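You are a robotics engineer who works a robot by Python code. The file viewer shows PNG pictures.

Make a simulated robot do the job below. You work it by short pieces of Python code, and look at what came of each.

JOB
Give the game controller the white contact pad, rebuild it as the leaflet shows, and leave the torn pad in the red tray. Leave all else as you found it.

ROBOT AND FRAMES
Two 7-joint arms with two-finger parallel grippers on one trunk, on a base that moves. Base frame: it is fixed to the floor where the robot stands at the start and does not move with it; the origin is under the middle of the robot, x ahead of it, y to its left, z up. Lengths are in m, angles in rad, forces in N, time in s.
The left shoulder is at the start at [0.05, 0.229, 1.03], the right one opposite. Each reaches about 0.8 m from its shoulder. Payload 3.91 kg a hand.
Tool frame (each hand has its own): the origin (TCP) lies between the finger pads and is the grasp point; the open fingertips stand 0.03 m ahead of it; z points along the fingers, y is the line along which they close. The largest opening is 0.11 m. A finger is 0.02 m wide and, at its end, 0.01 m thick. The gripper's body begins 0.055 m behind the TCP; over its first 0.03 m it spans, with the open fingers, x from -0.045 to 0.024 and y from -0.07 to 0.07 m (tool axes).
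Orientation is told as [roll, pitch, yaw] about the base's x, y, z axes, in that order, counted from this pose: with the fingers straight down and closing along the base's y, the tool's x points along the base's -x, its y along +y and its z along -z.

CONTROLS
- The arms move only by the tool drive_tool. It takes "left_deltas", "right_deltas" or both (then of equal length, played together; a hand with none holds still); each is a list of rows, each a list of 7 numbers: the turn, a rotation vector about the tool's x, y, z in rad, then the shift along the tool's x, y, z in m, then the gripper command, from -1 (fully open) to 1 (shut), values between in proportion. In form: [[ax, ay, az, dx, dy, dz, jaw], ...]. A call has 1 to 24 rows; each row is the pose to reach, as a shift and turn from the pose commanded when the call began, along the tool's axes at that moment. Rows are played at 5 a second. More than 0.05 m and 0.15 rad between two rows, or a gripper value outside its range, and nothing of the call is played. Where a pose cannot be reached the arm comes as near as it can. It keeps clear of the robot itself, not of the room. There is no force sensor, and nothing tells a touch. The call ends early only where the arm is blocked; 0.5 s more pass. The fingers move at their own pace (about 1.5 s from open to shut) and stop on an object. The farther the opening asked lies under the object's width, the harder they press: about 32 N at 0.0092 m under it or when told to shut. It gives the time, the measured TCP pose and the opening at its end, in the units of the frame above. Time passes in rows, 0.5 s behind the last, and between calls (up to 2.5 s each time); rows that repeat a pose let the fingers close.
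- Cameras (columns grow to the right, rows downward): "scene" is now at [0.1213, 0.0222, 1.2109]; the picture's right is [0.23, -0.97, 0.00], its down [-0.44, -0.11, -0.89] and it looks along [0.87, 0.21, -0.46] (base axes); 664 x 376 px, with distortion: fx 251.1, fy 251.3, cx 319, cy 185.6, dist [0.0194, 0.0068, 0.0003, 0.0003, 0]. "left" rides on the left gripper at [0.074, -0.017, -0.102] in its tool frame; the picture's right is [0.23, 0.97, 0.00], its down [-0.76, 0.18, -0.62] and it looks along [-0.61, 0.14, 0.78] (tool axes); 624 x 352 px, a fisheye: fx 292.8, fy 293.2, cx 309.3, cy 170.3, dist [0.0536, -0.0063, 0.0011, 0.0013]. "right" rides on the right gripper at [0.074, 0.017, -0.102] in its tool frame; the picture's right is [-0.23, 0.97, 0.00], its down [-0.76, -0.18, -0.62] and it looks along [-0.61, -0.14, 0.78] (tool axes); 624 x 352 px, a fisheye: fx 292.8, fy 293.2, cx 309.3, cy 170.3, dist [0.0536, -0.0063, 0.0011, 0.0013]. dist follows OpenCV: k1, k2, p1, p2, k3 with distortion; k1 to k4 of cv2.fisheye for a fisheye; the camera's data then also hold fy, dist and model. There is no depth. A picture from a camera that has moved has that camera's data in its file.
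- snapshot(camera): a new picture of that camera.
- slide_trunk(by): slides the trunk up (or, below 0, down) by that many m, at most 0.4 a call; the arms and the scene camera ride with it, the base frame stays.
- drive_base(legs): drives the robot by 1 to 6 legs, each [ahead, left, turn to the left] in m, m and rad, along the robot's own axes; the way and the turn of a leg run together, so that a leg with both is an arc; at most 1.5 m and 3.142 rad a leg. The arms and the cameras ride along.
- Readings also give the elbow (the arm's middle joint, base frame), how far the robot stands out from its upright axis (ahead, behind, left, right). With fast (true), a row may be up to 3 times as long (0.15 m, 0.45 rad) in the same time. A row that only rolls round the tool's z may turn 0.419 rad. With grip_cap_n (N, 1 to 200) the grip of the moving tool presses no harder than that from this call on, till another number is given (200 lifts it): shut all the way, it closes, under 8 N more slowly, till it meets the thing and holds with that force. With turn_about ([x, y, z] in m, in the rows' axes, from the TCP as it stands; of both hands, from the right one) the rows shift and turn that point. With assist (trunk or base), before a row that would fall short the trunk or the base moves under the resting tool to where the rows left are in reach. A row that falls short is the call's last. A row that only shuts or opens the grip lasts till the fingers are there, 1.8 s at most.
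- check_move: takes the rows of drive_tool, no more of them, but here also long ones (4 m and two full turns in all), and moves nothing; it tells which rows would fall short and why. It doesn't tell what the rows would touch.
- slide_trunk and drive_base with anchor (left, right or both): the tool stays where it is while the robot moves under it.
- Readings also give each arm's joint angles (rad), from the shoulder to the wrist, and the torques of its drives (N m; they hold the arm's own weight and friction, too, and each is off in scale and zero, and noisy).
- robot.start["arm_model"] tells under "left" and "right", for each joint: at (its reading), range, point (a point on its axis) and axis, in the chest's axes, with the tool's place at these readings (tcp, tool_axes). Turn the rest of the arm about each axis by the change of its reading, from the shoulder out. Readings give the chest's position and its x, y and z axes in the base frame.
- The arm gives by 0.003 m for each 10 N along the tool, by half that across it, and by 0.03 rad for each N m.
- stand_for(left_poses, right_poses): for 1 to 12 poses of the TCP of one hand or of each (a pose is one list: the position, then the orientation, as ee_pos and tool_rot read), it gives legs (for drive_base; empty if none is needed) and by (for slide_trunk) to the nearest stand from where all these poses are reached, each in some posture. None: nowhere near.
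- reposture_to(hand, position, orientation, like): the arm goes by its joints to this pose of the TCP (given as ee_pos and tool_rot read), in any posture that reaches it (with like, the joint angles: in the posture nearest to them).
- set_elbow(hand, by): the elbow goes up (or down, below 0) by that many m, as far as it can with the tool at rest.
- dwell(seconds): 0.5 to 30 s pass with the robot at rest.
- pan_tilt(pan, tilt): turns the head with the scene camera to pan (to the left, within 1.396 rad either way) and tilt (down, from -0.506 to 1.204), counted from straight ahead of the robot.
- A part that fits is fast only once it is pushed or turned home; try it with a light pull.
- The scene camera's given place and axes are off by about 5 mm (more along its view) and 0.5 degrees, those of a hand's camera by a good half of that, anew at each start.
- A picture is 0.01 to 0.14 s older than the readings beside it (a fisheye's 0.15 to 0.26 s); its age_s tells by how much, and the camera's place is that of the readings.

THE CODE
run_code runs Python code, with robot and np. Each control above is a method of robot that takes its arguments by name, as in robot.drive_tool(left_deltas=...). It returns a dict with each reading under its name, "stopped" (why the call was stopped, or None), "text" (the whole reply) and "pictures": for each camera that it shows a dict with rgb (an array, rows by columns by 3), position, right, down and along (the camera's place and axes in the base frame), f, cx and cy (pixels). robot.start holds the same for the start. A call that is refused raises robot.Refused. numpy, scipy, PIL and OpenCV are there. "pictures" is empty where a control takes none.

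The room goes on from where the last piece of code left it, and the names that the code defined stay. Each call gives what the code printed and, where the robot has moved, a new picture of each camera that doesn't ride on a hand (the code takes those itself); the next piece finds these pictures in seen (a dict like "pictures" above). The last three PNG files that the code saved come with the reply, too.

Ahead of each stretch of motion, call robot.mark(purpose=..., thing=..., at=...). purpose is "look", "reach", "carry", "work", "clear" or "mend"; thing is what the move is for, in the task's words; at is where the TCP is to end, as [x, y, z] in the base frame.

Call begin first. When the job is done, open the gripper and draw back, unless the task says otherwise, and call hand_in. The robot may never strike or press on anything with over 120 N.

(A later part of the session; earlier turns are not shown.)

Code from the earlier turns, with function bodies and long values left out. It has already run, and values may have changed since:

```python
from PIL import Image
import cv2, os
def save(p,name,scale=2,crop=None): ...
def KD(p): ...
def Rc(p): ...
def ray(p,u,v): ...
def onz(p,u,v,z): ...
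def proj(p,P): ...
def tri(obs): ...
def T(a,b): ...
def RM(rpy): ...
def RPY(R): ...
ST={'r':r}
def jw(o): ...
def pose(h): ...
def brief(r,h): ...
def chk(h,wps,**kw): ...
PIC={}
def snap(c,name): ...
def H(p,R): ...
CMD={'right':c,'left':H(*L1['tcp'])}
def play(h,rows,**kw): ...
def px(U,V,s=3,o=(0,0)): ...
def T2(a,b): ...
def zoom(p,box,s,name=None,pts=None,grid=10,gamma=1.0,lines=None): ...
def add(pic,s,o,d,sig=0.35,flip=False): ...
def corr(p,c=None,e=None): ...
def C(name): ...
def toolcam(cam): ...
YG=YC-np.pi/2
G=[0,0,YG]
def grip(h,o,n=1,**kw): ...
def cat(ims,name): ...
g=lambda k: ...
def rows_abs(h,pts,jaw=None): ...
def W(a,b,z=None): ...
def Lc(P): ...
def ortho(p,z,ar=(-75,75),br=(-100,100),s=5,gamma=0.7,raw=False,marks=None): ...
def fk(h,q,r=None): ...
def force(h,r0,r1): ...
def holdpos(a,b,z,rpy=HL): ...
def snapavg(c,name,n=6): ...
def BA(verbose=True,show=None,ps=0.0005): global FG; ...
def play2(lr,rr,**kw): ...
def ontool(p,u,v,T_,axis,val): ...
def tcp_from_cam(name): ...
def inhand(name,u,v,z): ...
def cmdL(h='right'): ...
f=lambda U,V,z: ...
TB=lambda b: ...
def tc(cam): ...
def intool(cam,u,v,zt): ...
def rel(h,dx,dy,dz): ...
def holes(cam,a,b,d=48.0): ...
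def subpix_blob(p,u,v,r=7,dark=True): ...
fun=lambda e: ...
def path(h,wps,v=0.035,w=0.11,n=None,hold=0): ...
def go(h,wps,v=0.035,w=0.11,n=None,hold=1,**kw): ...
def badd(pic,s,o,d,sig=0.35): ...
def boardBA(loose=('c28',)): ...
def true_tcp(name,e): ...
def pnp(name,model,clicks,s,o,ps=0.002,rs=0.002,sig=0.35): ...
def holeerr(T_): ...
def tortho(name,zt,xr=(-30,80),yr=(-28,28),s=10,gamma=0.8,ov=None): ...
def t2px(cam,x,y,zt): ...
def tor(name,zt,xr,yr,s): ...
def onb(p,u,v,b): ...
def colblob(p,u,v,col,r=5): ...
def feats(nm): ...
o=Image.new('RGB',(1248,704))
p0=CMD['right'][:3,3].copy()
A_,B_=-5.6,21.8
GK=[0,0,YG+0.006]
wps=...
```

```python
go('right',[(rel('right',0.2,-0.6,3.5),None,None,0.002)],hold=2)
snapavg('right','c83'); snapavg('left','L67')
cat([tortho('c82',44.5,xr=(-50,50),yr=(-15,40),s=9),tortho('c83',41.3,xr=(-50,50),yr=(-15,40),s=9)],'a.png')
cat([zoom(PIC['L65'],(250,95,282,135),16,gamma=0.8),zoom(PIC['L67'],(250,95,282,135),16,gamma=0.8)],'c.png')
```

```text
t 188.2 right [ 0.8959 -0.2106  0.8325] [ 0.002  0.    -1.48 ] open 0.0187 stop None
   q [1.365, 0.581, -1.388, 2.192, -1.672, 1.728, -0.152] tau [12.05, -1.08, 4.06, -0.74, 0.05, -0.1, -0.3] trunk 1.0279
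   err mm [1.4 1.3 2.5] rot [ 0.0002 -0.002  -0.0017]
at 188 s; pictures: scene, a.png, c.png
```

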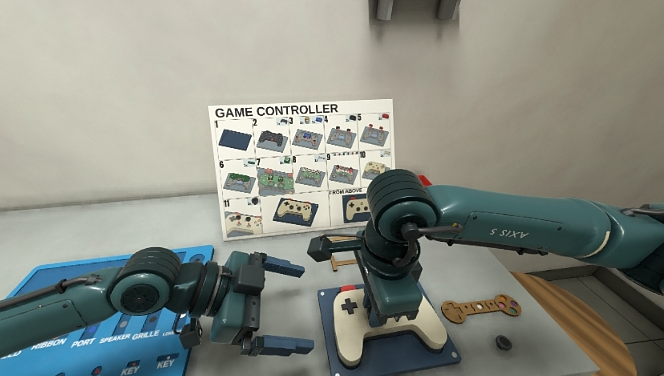

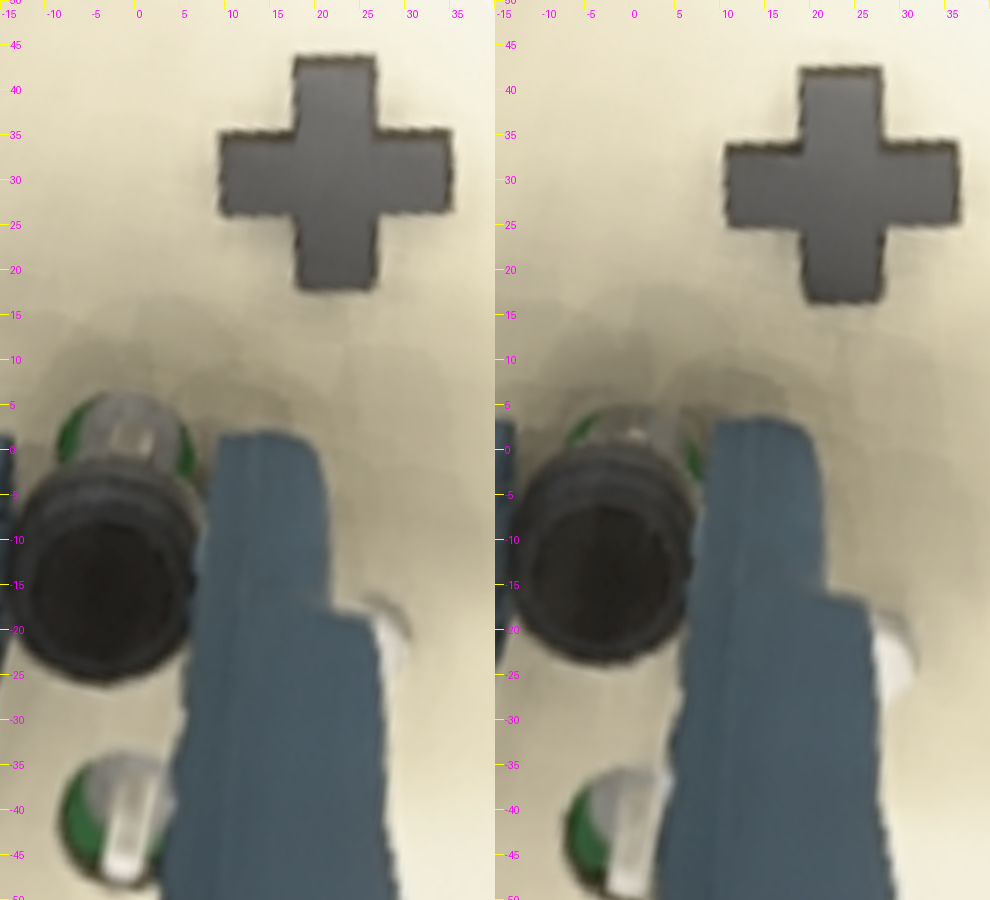

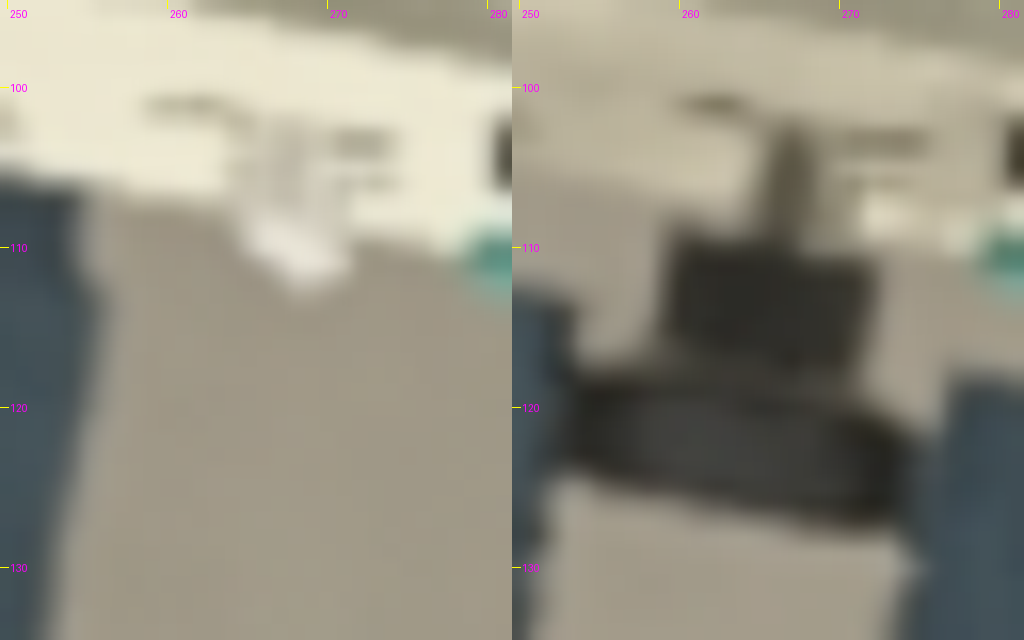

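```python
r0=ST['r']
tgt=rel('right',-0.3,0.2,6.5)
robot.mark(purpose='work',thing='left stick cap',at=[float(v) for v in tgt])
go('right',[(tgt,None,None,0.0017)],hold=2)
print(force('right',r0,ST['r']))
snapavg('right','c84'); snapavg('left','L68')
cat([tortho('c4',36,xr=(-50,50),yr=(-15,40),s=9),tortho('c84',36,xr=(-50,50),yr=(-15,40),s=9)],'a.png')
cat([zoom(PIC['L67'],(250,95,282,135),16,gamma=0.8),zoom(PIC['L68'],(250,95,282,135),16,gamma=0.8)],'c.png')
```

```text
t 189.7 right [ 0.8959 -0.2116  0.8258] [ 0.004  0.    -1.479] open 0.0187 stop None
   q [1.353, 0.586, -1.398, 2.196, -1.691, 1.717, -0.155] tau [10.29, -0.3, 3.17, -0.9, -0.1, -0.24, -0.4] trunk 1.0278
   err mm [1.1 0.6 2.3] rot [ 0.0004 -0.004  -0.0007]
[ 0.8  0.3 -4.8]
at 190 s; pictures: scene, a.png, c.png
```

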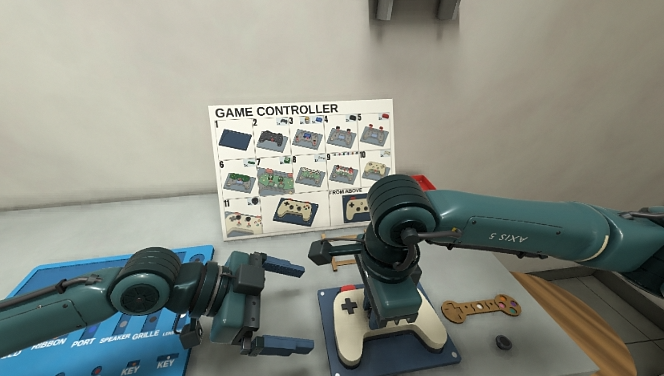

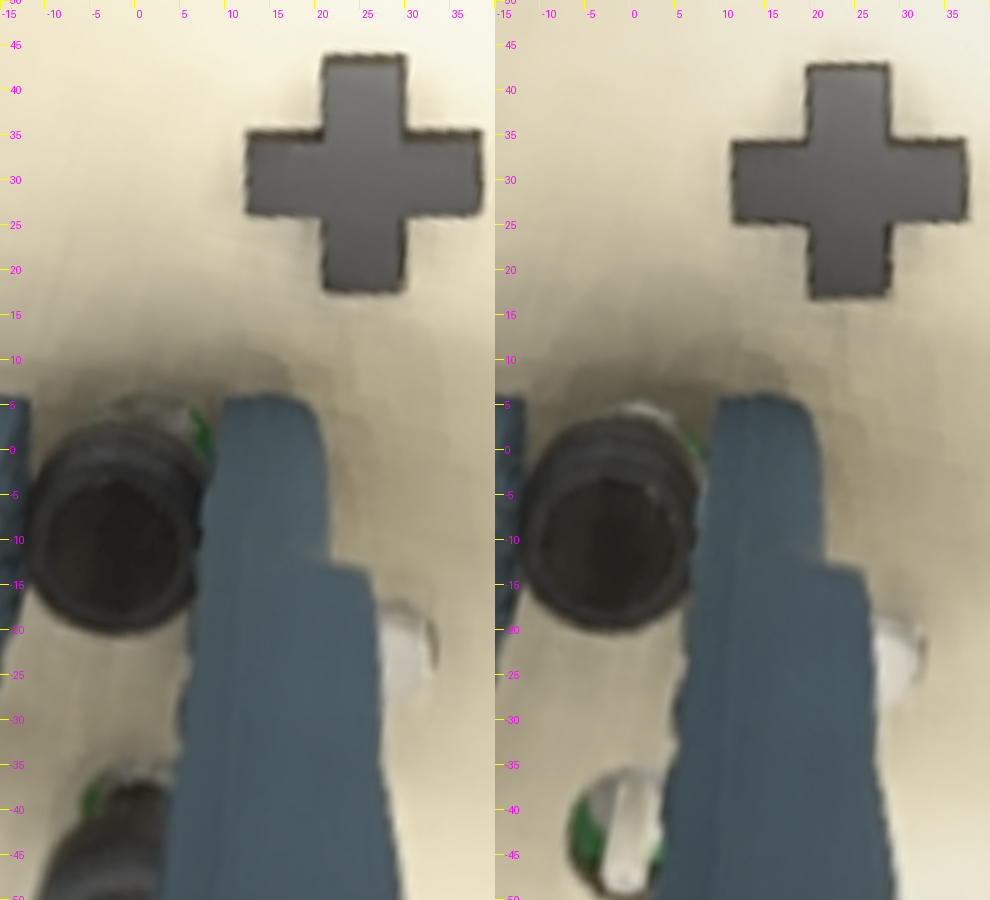

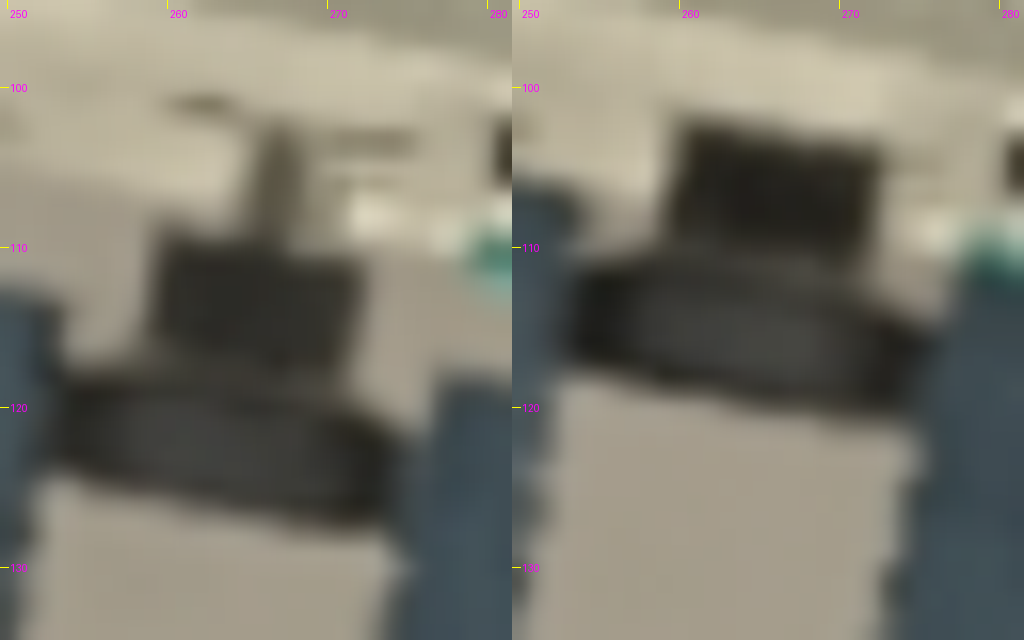

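```python
go('right',[(rel('right',0,0.2,4.5),None,None,0.0023)],hold=2)
print(force('right',r0,ST['r']))
snapavg('right','c85'); snapavg('left','L69')
cat([zoom(PIC['L68'],(250,95,282,135),16,gamma=0.8),zoom(PIC['L69'],(250,95,282,135),16,gamma=0.8)],'c.png')
```

```text
t 190.8 right [ 0.896  -0.2113  0.8253] [ 0.006 -0.002 -1.478] open 0.0187 stop None
   q [1.351, 0.585, -1.4, 2.196, -1.696, 1.717, -0.155] tau [7.8, -0.34, 1.53, -1.69, -0.17, -0.41, -0.36] trunk 1.028
   err mm [1.  0.8 6.3] rot [-0.0014 -0.0062  0.0003]
[  1.6   1.3 -12.6]
at 191 s; pictures: scene, c.png
```

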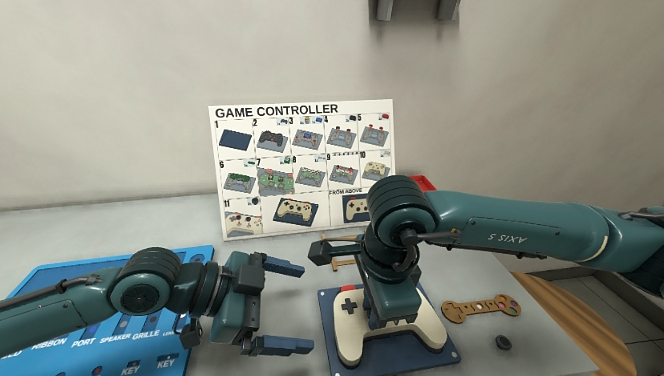

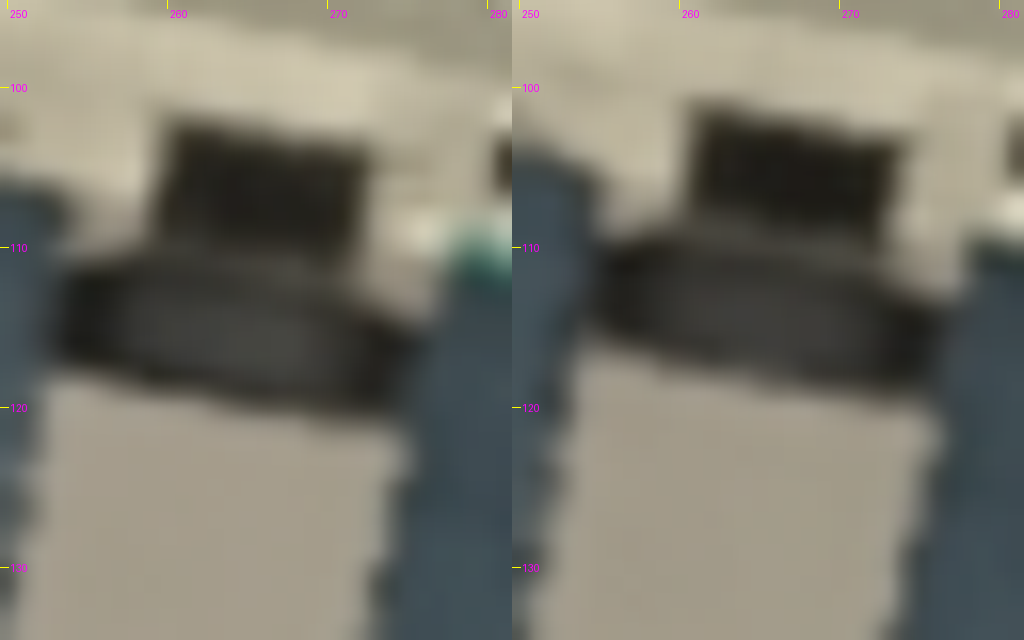

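```python
p0=CMD['right'][:3,3].copy(); print(p0)
go('right',[(np.r_[p0[:2],0.829],None,None,0.0034)],hold=2)
print(force('right',r0,ST['r']))
snapavg('right','c86'); snapavg('left','L70')
a=zoom(PIC['L69'],(180,35,370,130),5); b=zoom(PIC['L70'],(180,35,370,130),5)
Image.fromarray(np.vstack([np.array(a),np.array(b)])).save('c.png')
def shiftv(n0,n1,box):
    a=g(n0)[box[1]:box[3],box[0]:box[2]].astype(np.float32); b=g(n1)[box[1]:box[3],box[0]:box[2]].astype(np.float32)
    M=np.eye(2,3,dtype=np.float32); cc,M=cv2.findTransformECC(a,b,M,cv2.MOTION_TRANSLATION,(3,100,1e-6),None,1); return M[:,2].round(2)
BX={'base':(365,52,400,88),'handle':(186,52,215,90),'bumper':(330,88,358,112),'dpad':(280,98,316,112),'cap':(254,110,280,126)}
for k,bx in BX.items():
    try: print(k,shiftv('L69','L70',bx))
    except Exception as e: print(k,'fail')
```

```text
[ 0.89496338 -0.21213166  0.81899433]
t 192.1 right [ 0.894  -0.2113  0.827 ] [-0.002 -0.002 -1.48 ] open 0.0187 stop None
   q [1.358, 0.585, -1.391, 2.196, -1.681, 1.723, -0.154] tau [12.47, -0.48, 4.73, -1.24, 0.14, -0.13, -0.35] trunk 1.0279
   err mm [-1.   0.8 -2. ] rot [-0.0022  0.0018 -0.0017]
[ 0.2 -0.3  1.8]
base [-0.43 -0.3 ]
handle [-0.1   0.62]
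bumper [-0.31  0.15]
dpad [0.08 0.59]
cap [-1.26  3.86]
at 192 s; pictures: scene, c.png
```

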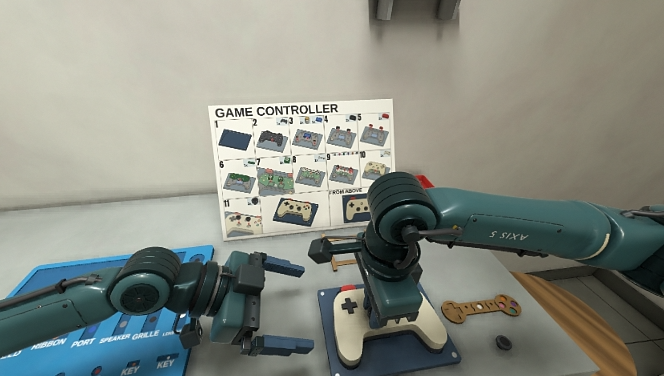

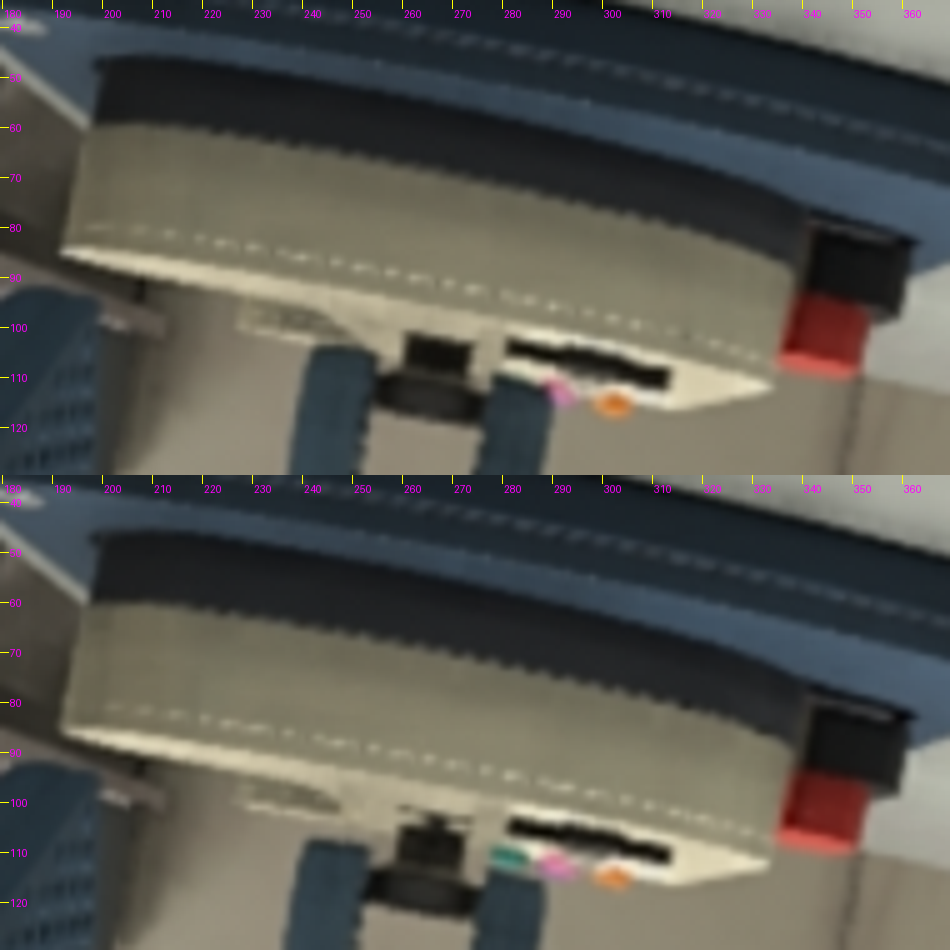

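```python
BX2={'base':(365,52,400,88),'baseL':(172,30,200,45),'handle':(186,52,215,90),'bumper':(330,88,358,112),'dpad':(280,98,316,112),'orange':(296,110,310,120)}
for n in ['L66','L67','L68','L69','L70']:
    out={}
    for k,bx in BX2.items():
        try: out[k]=shiftv('L65',n,bx)
        except Exception as e: out[k]=None
    print(n,out)
cat([zoom(PIC['L68'],(250,95,282,135),12,gamma=0.8),zoom(PIC['L69'],(250,95,282,135),12,gamma=0.8),zoom(PIC['L70'],(250,95,282,135),12,gamma=0.8)],'c.png')
cat([tortho('c85',36,xr=(-50,50),yr=(-15,40),s=9),tortho('c86',38,xr=(-50,50),yr=(-15,40),s=9)],'a.png')
```

```text
L66 {'base': array([-0.03,  0.01], dtype=float32), 'baseL': array([-0.07, -0.09], dtype=float32), 'handle': array([-0.08, -0.1 ], dtype=float32), 'bumper': array([ 0.01, -0.02], dtype=float32), 'dpad': array([ 0.02, -0.03], dtype=float32), 'orange': array([0.37, 0.07], dtype=float32)}
L67 {'base': array([ 0.03, -0.02], dtype=float32), 'baseL': array([-0.08, -0.14], dtype=float32), 'handle': array([-0.01, -0.1 ], dtype=float32), 'bumper': array([ 0.05, -0.06], dtype=float32), 'dpad': array([ 0.15, -0.05], dtype=float32), 'orange': array([ 0.76, -0.  ], dtype=float32)}
L68 {'base': array([-0.09,  0.84], dtype=float32), 'baseL': array([-0.37,  0.43], dtype=float32), 'handle': array([0.06, 0.55], dtype=float32), 'bumper': array([-0.01,  0.41], dtype=float32), 'dpad': array([-0.05,  0.66], dtype=float32), 'orange': array([-0.77,  0.93], dtype=float32)}
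L69 {'base': array([ 0.42, -0.13], dtype=float32), 'baseL': array([ 0.32, -0.11], dtype=float32), 'handle': array([ 0.44, -0.12], dtype=float32), 'bumper': array([ 0.5 , -0.23], dtype=float32), 'dpad': array([ 0.51, -0.11], dtype=float32), 'orange': array([-0.28,  0.22], dtype=float32)}
L70 {'base': array([ 0.06, -0.37], dtype=float32), 'baseL': array([-0.16, -0.54], dtype=float32), 'handle': array([0.37, 0.58], dtype=float32), 'bumper': array([0.16, 0.06], dtype=float32), 'dpad': array([0.55, 0.45], dtype=float32), 'orange': array([0.8, 0.2], dtype=float32)}
at 192 s; pictures: c.png, a.png
```

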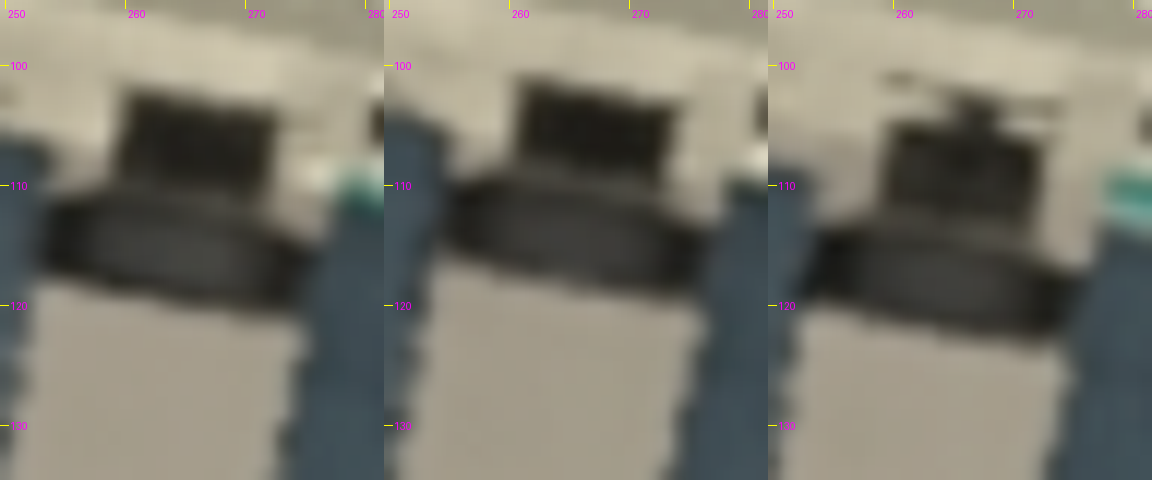

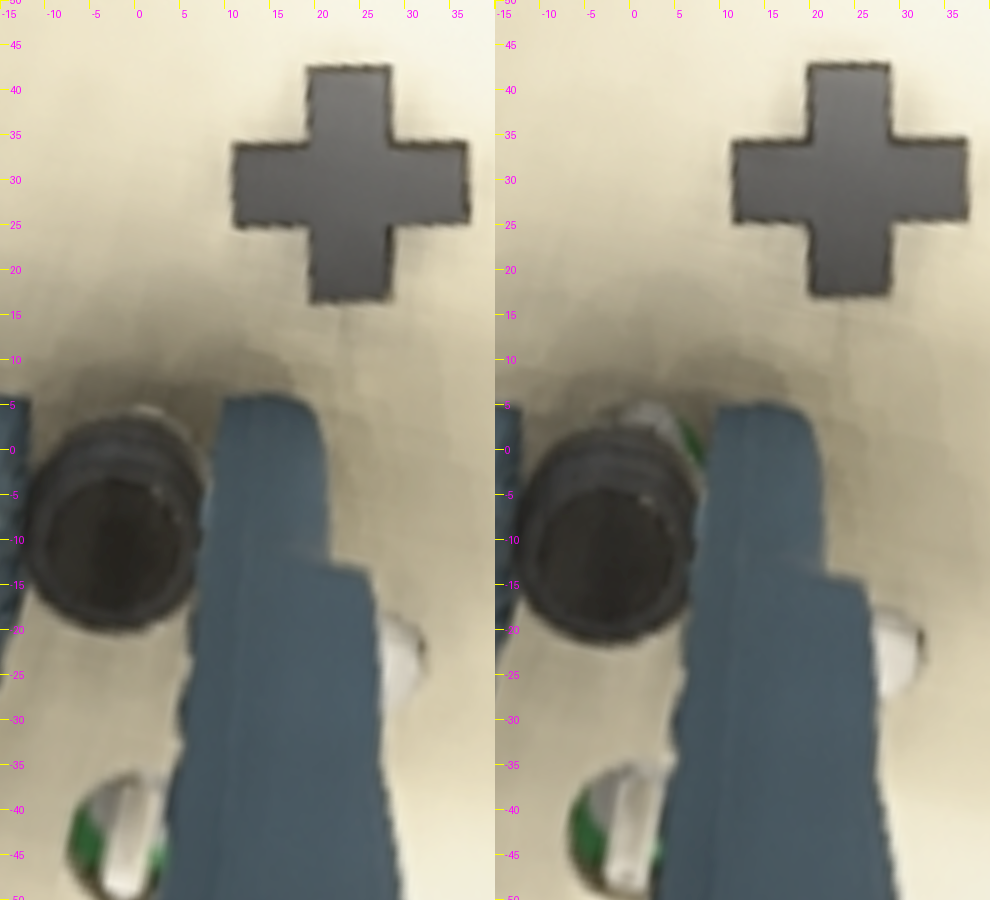

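```python
robot.mark(purpose='work',thing='left stick cap',at=[float(p0[0]),float(p0[1]),0.8245])
go('right',[(np.r_[p0[:2],0.8185],None,None,0.0036)],hold=1)
print(force('right',r0,ST['r'])); snapavg('left','L71')
robot.mark(purpose='clear',thing='left stick cap',at=[float(p0[0]),float(p0[1]),0.845])
go('right',[(np.r_[p0[:2],0.8235],None,None),(np.r_[p0[:2],0.8245],None,0.032)],hold=0)
A_,B_=-55.8,-181.5
robot.mark(purpose='reach',thing='right stick cap',at=[float(v) for v in W(A_,B_,0.783)])
go('right',[(np.r_[p0[:2],0.843],None,None,0.012),(W(-10,5,0.851),None,None,0.03),(W(-52,-165,0.835),G,0.034,0.045),(W(A_,B_,0.815),G,0.034,0.025),(W(A_,B_,0.797),G,None,0.012)],hold=2)
snapavg('right','c87'); snapavg('left','L72')
cat([tortho('c87',34,xr=(-25,25),yr=(-25,25),s=10,gamma=0.6),tortho('c17',20.5,xr=(-25,25),yr=(-25,25),s=10,gamma=0.6)],'a.png')
cat([zoom(PIC['L69'],(250,95,282,135),12,gamma=0.8),zoom(PIC['L71'],(250,95,282,135),12,gamma=0.8),zoom(PIC['L72'],(250,95,282,135),12,gamma=0.8)],'c.png')
zoom(snapavg('scene','S30'),(315,270,535,376),5,'b.png')
```

```text
t 193.2 right [ 0.8962 -0.211   0.8242] [ 0.003 -0.002 -1.482] open 0.0187 stop None
   q [1.349, 0.585, -1.398, 2.194, -1.696, 1.717, -0.157] tau [9.32, -0.09, 2.15, -1.78, -0.21, -0.25, -0.29] trunk 1.0278
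   err mm [1.2 1.1 5.7] rot [-0.0017 -0.0032 -0.0037]
[ 1.8  0.3 -9.3]
t 194.2 right [ 0.8948 -0.2117  0.824 ] [ 0.003 -0.002 -1.482] open 0.0329 stop None
   q [1.351, 0.588, -1.398, 2.197, -1.695, 1.717, -0.157] tau [12.13, -0.85, 4.11, -1.19, 0.09, -0.07, -0.27] trunk 1.0296
   err mm [-0.2  0.4 -0.5] rot [-0.0017 -0.0032 -0.0037]
t 196.7 right [ 0.8637 -0.4171  0.7975] [ 0.003 -0.002 -1.48 ] open 0.0329 stop None
   q [1.176, 1.375, -1.314, 2.346, -1.719, 1.527, -0.778] tau [6.92, 3.05, 4.19, -1.3, 0.08, -0.05, -0.3] trunk 1.0296
   err mm [1.  1.7 0.5] rot [-0.0017 -0.0032  0.0043]
at 197 s; pictures: scene, a.png, c.png, b.png
```

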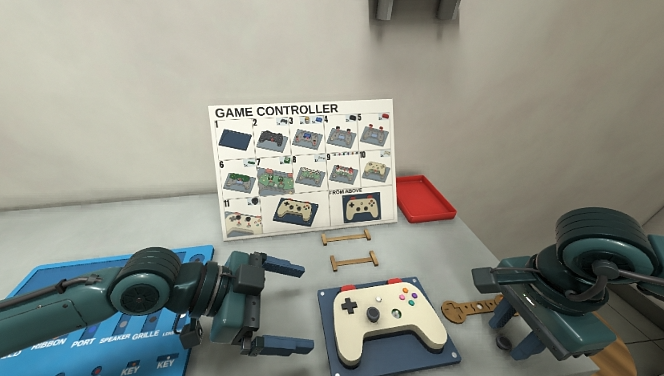

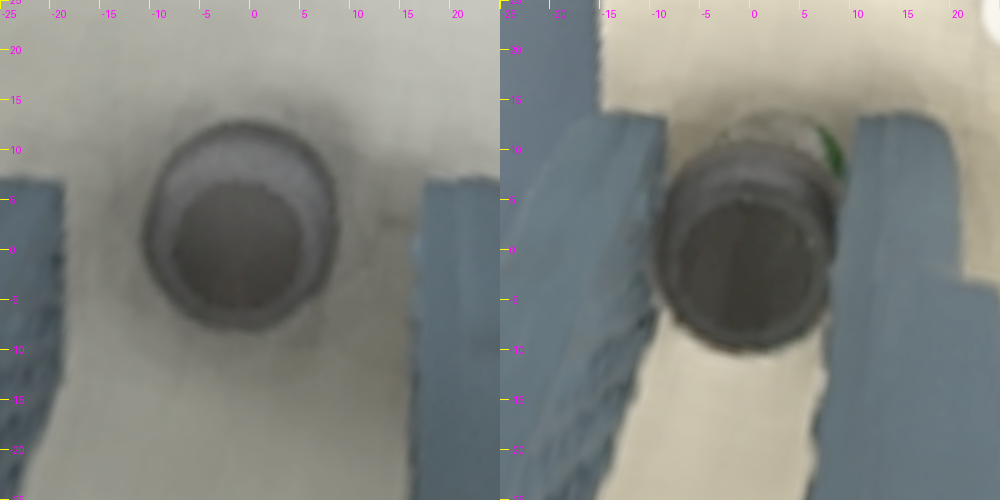

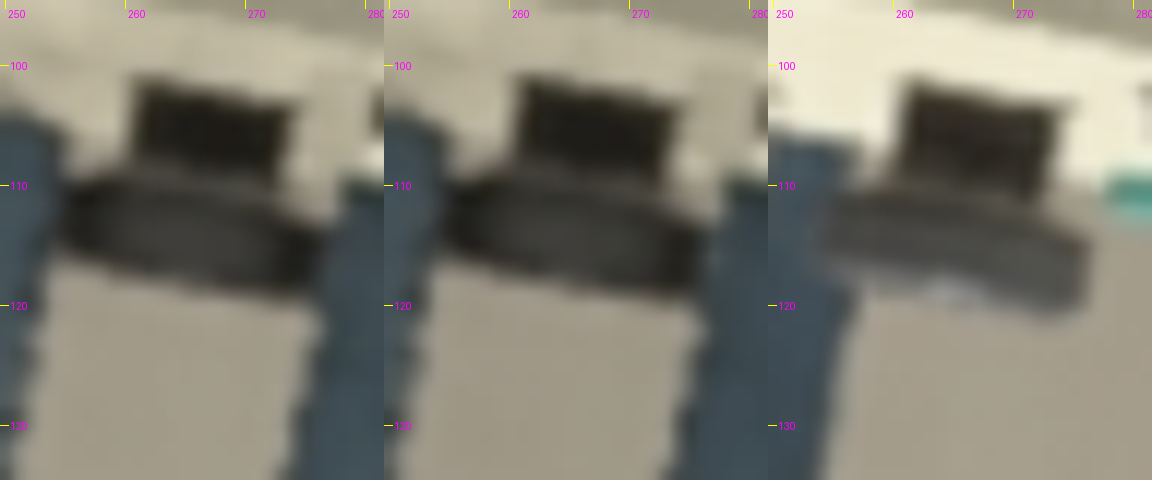

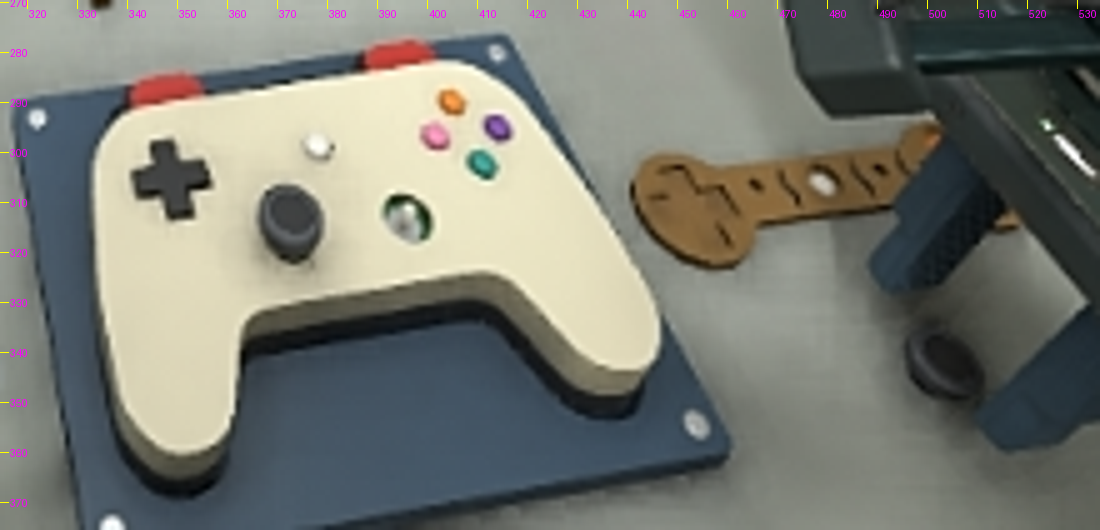

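```python
go('right',[(rel('right',1.3,-0.9,14.0),None,None,0.007)],hold=0)
grip('right',0.0,grip_cap_n=25)
snapavg('right','pk_capR')
cat([tortho('pk_capR',20.5,xr=(-25,25),yr=(-25,25),s=10,gamma=0.6),tortho('pk_capL',20.5,xr=(-25,25),yr=(-25,25),s=10,gamma=0.6)],'a.png')
```

```text
t 197.6 right [ 0.8609 -0.4155  0.7814] [ 0.003 -0.002 -1.48 ] open 0.0329 stop None
   q [1.143, 1.37, -1.337, 2.344, -1.763, 1.496, -0.77] tau [7.37, 2.38, 3.97, -0.37, 0.02, -0.23, -0.45] trunk 1.0296
   err mm [-0.8  2.1 -1.6] rot [-0.0017 -0.0032  0.0043]
t 198.7 right [ 0.8608 -0.4155  0.7815] [ 0.003 -0.002 -1.487] open 0.0189 stop None
   q [1.143, 1.37, -1.335, 2.346, -1.763, 1.496, -0.761] tau [6.72, 2.38, 3.77, -0.91, 0.09, -0.07, -0.31] trunk 1.0296
   err mm [-0.9  2.1 -1.5] rot [-0.0017 -0.0032 -0.0027]
at 199 s; pictures: scene, a.png
```

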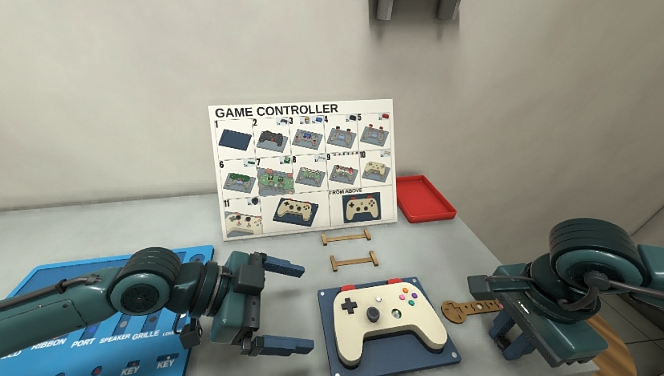

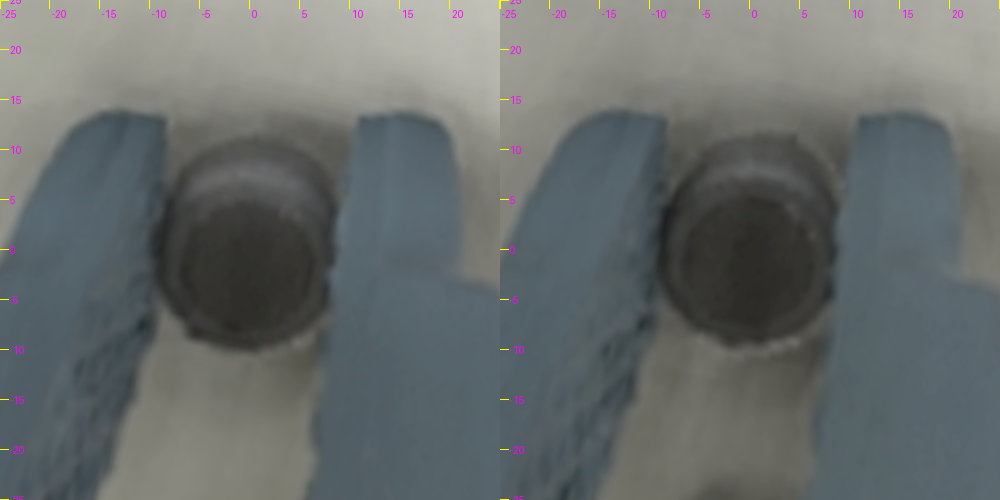

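```python
p0=CMD['right'][:3,3].copy()
A_,B_=-6.5,-18.6
robot.mark(purpose='carry',thing='right stick cap',at=[float(v) for v in W(A_,B_,0.823)])
wps=[(np.r_[p0[:2],0.803],None,None,0.02),(W(-53,-168,0.833),None,None,0.035),(W(-42,-135,0.846),None,None,0.035),(W(-10,-32,0.848),GK,None,0.04),(W(A_,B_,0.842),GK,None,0.02),(W(A_,B_,0.8315),GK,None,0.006)]
go('right',wps,hold=2)
snapavg('right','c88'); snapavg('left','L73')
cat([tortho('c17',35,xr=(-45,55),yr=(-15,40),s=9),tortho('c88',42.5,xr=(-45,55),yr=(-15,40),s=9)],'a.png')
cat([zoom(PIC['L72'],(250,95,282,135),16,gamma=0.8),zoom(PIC['L73'],(250,95,282,135),16,gamma=0.8)],'c.png')
```

```text
t 200.9 right [ 0.8984 -0.2504  0.8304] [-0.002  0.002 -1.481] open 0.0189 stop None
   q [1.34, 0.721, -1.353, 2.232, -1.667, 1.726, -0.257] tau [11.37, 0.55, 3.9, -0.58, 0.04, -0.08, -0.32] trunk 1.0293
   err mm [ 0.7  1.9 -1.1] rot [ 0.0018  0.0022 -0.0027]
at 201 s; pictures: scene, a.png, c.png
```

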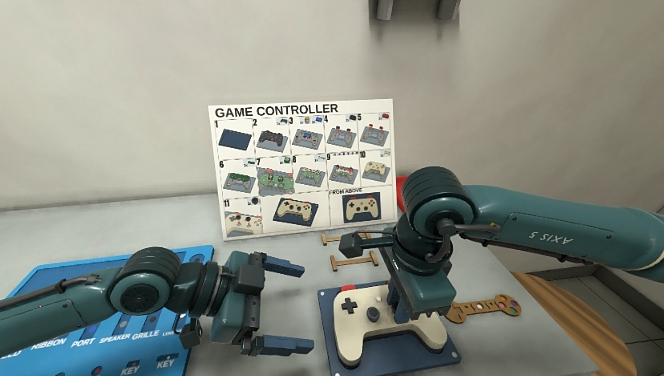

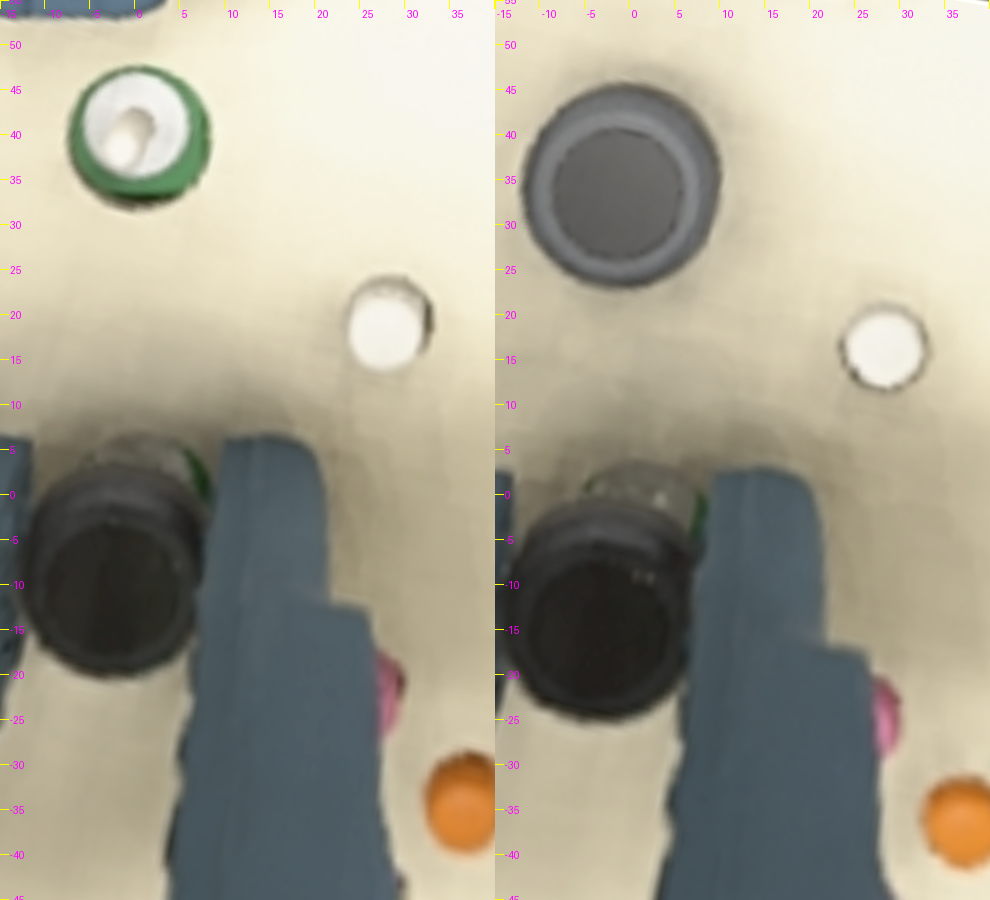

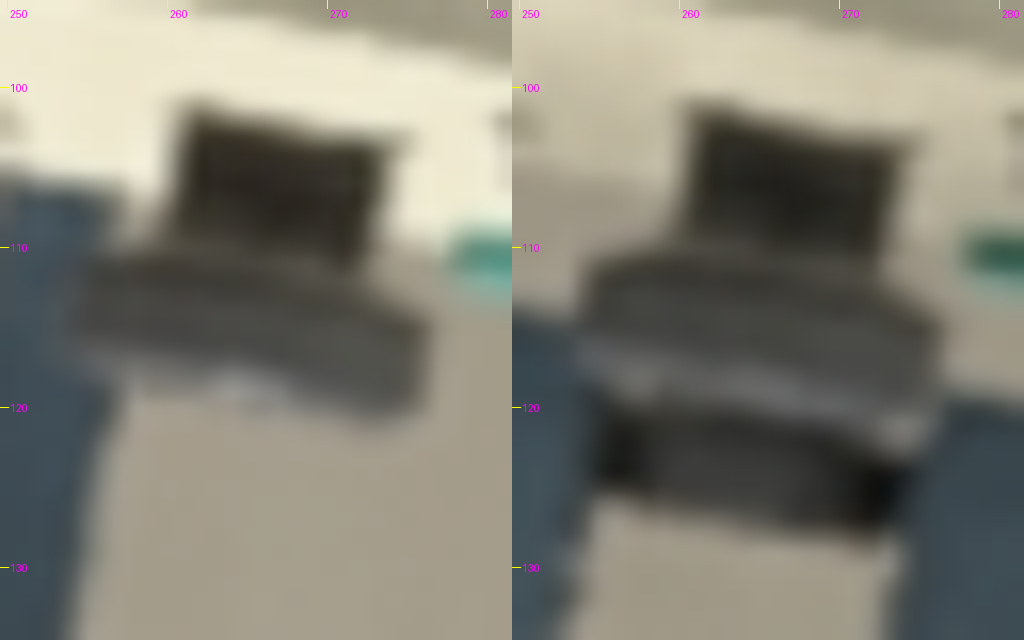

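```python
go('right',[(rel('right',-2.4,1.3,-0.8),None,None)],hold=2)
snapavg('right','c89'); snapavg('left','L74')
cat([tortho('c17',35,xr=(-45,55),yr=(-15,40),s=9),tortho('c89',42,xr=(-45,55),yr=(-15,40),s=9)],'a.png')
cat([zoom(PIC['L73'],(250,95,282,135),16,gamma=0.8),zoom(PIC['L74'],(250,95,282,135),16,gamma=0.8)],'c.png')
```

```text
t 201.8 right [ 0.8996 -0.2544  0.8328] [-0.002  0.    -1.481] open 0.0189 stop None
   q [1.342, 0.735, -1.349, 2.234, -1.663, 1.728, -0.267] tau [11.76, -0.14, 4.27, -1.24, 0.01, -0.09, -0.27] trunk 1.0293
   err mm [0.3 0.2 0.5] rot [-0.0002  0.002  -0.0027]
at 202 s; pictures: scene, a.png, c.png
```

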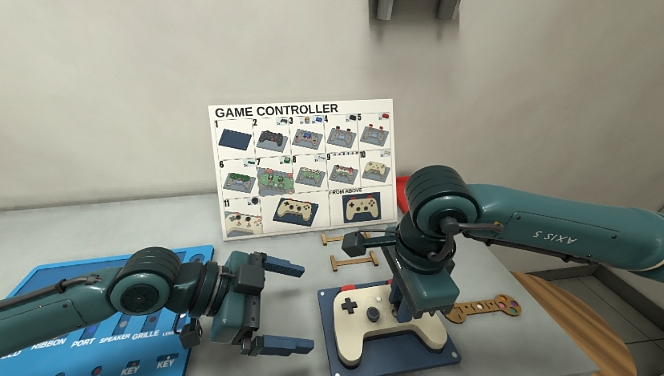

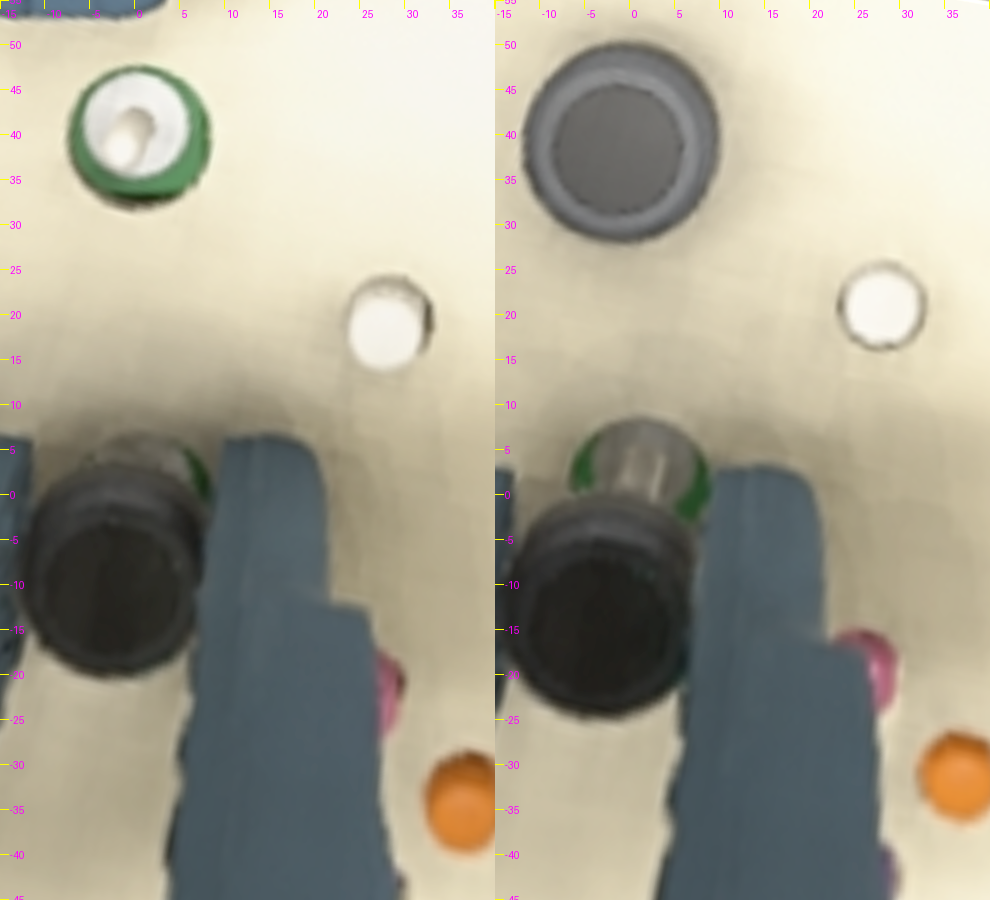

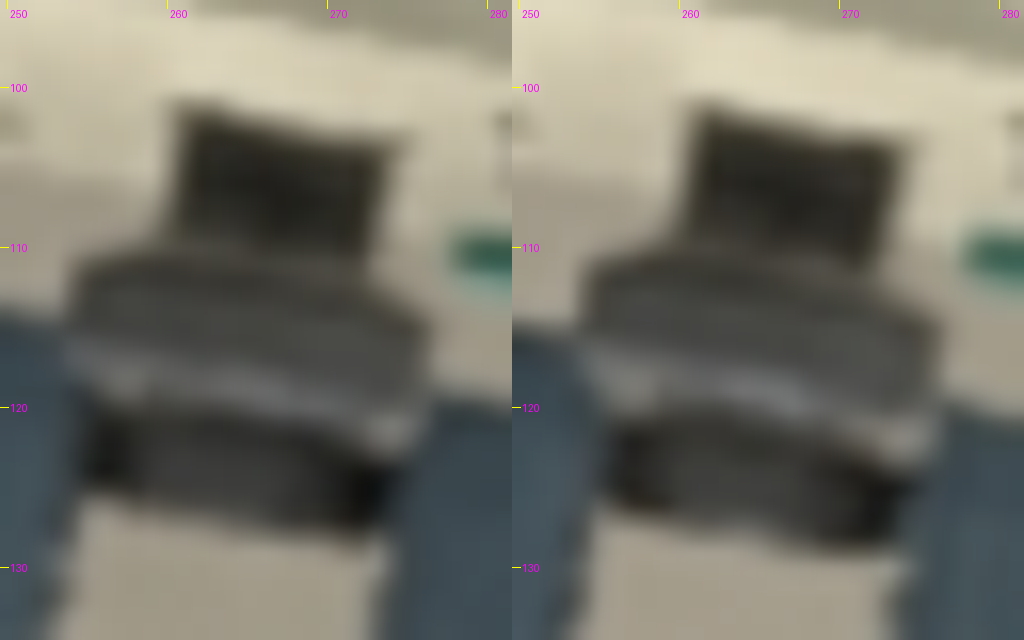

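```python
go('right',[(rel('right',1.0,1.2,0.5),None,None)],hold=2)
snapavg('right','c90'); snapavg('left','L75')
cat([tortho('c17',35,xr=(-45,55),yr=(-15,40),s=9),tortho('c90',41.7,xr=(-45,55),yr=(-15,40),s=9)],'a.png')
cat([zoom(PIC['L74'],(250,95,282,135),16,gamma=0.8),zoom(PIC['L75'],(250,95,282,135),16,gamma=0.8)],'c.png')
```

```text
t 202.7 right [ 0.9    -0.2522  0.832 ] [-0.002  0.    -1.481] open 0.0189 stop None
   q [1.342, 0.728, -1.349, 2.229, -1.665, 1.726, -0.265] tau [11.54, -0.61, 4.24, -1.32, 0.08, -0.17, -0.27] trunk 1.0293
   err mm [-0.4  1.3  0.2] rot [-0.0002  0.002  -0.0027]
at 203 s; pictures: scene, a.png, c.png
```

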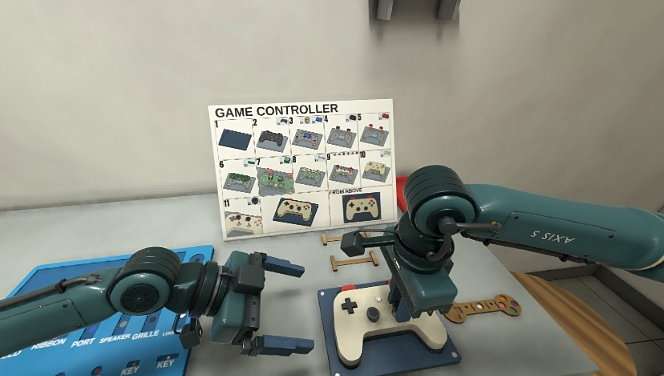

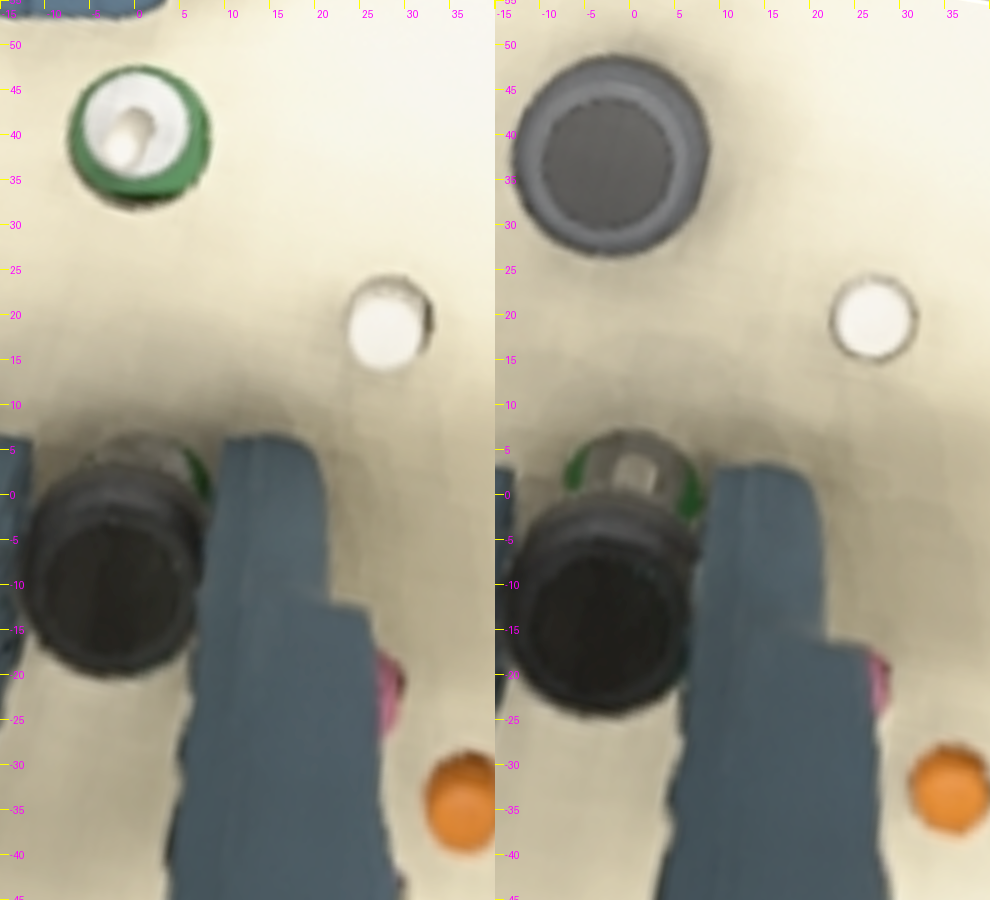

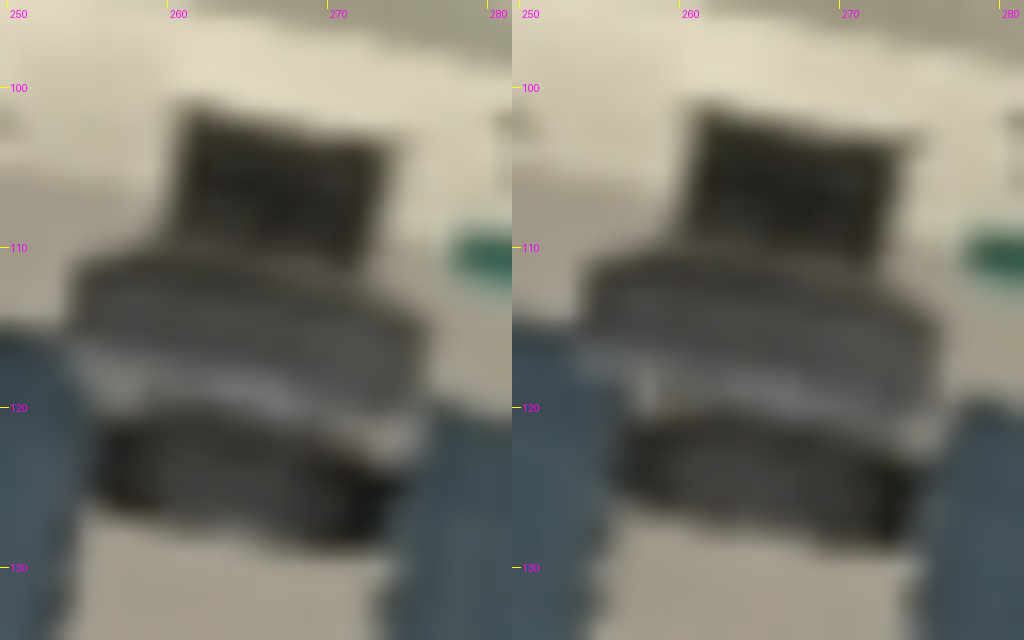

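```python
r0=ST['r']
tgt=rel('right',0,0.5,9.0)
robot.mark(purpose='work',thing='right stick cap',at=[float(v) for v in tgt])
go('right',[(tgt,None,None,0.0019)],hold=2)
print(force('right',r0,ST['r']))
snapavg('right','c91'); snapavg('left','L76')
cat([tortho('c17',35,xr=(-45,55),yr=(-15,40),s=9),tortho('c91',35,xr=(-45,55),yr=(-15,40),s=9)],'a.png')
cat([zoom(PIC['L75'],(250,95,282,135),16,gamma=0.8),zoom(PIC['L76'],(250,95,282,135),16,gamma=0.8)],'c.png')
```

```text
t 204.4 right [ 0.9005 -0.2522  0.8241] [-0.002  0.    -1.481] open 0.0189 stop None
   q [1.326, 0.728, -1.363, 2.225, -1.689, 1.714, -0.271] tau [11.04, -0.99, 3.63, -1.1, -0.06, -0.08, -0.29] trunk 1.0293
   err mm [-0.4  1.3  1.3] rot [-0.0002  0.002  -0.0027]
[ 0.2 -0.1 -2. ]
at 204 s; pictures: scene, a.png, c.png
```

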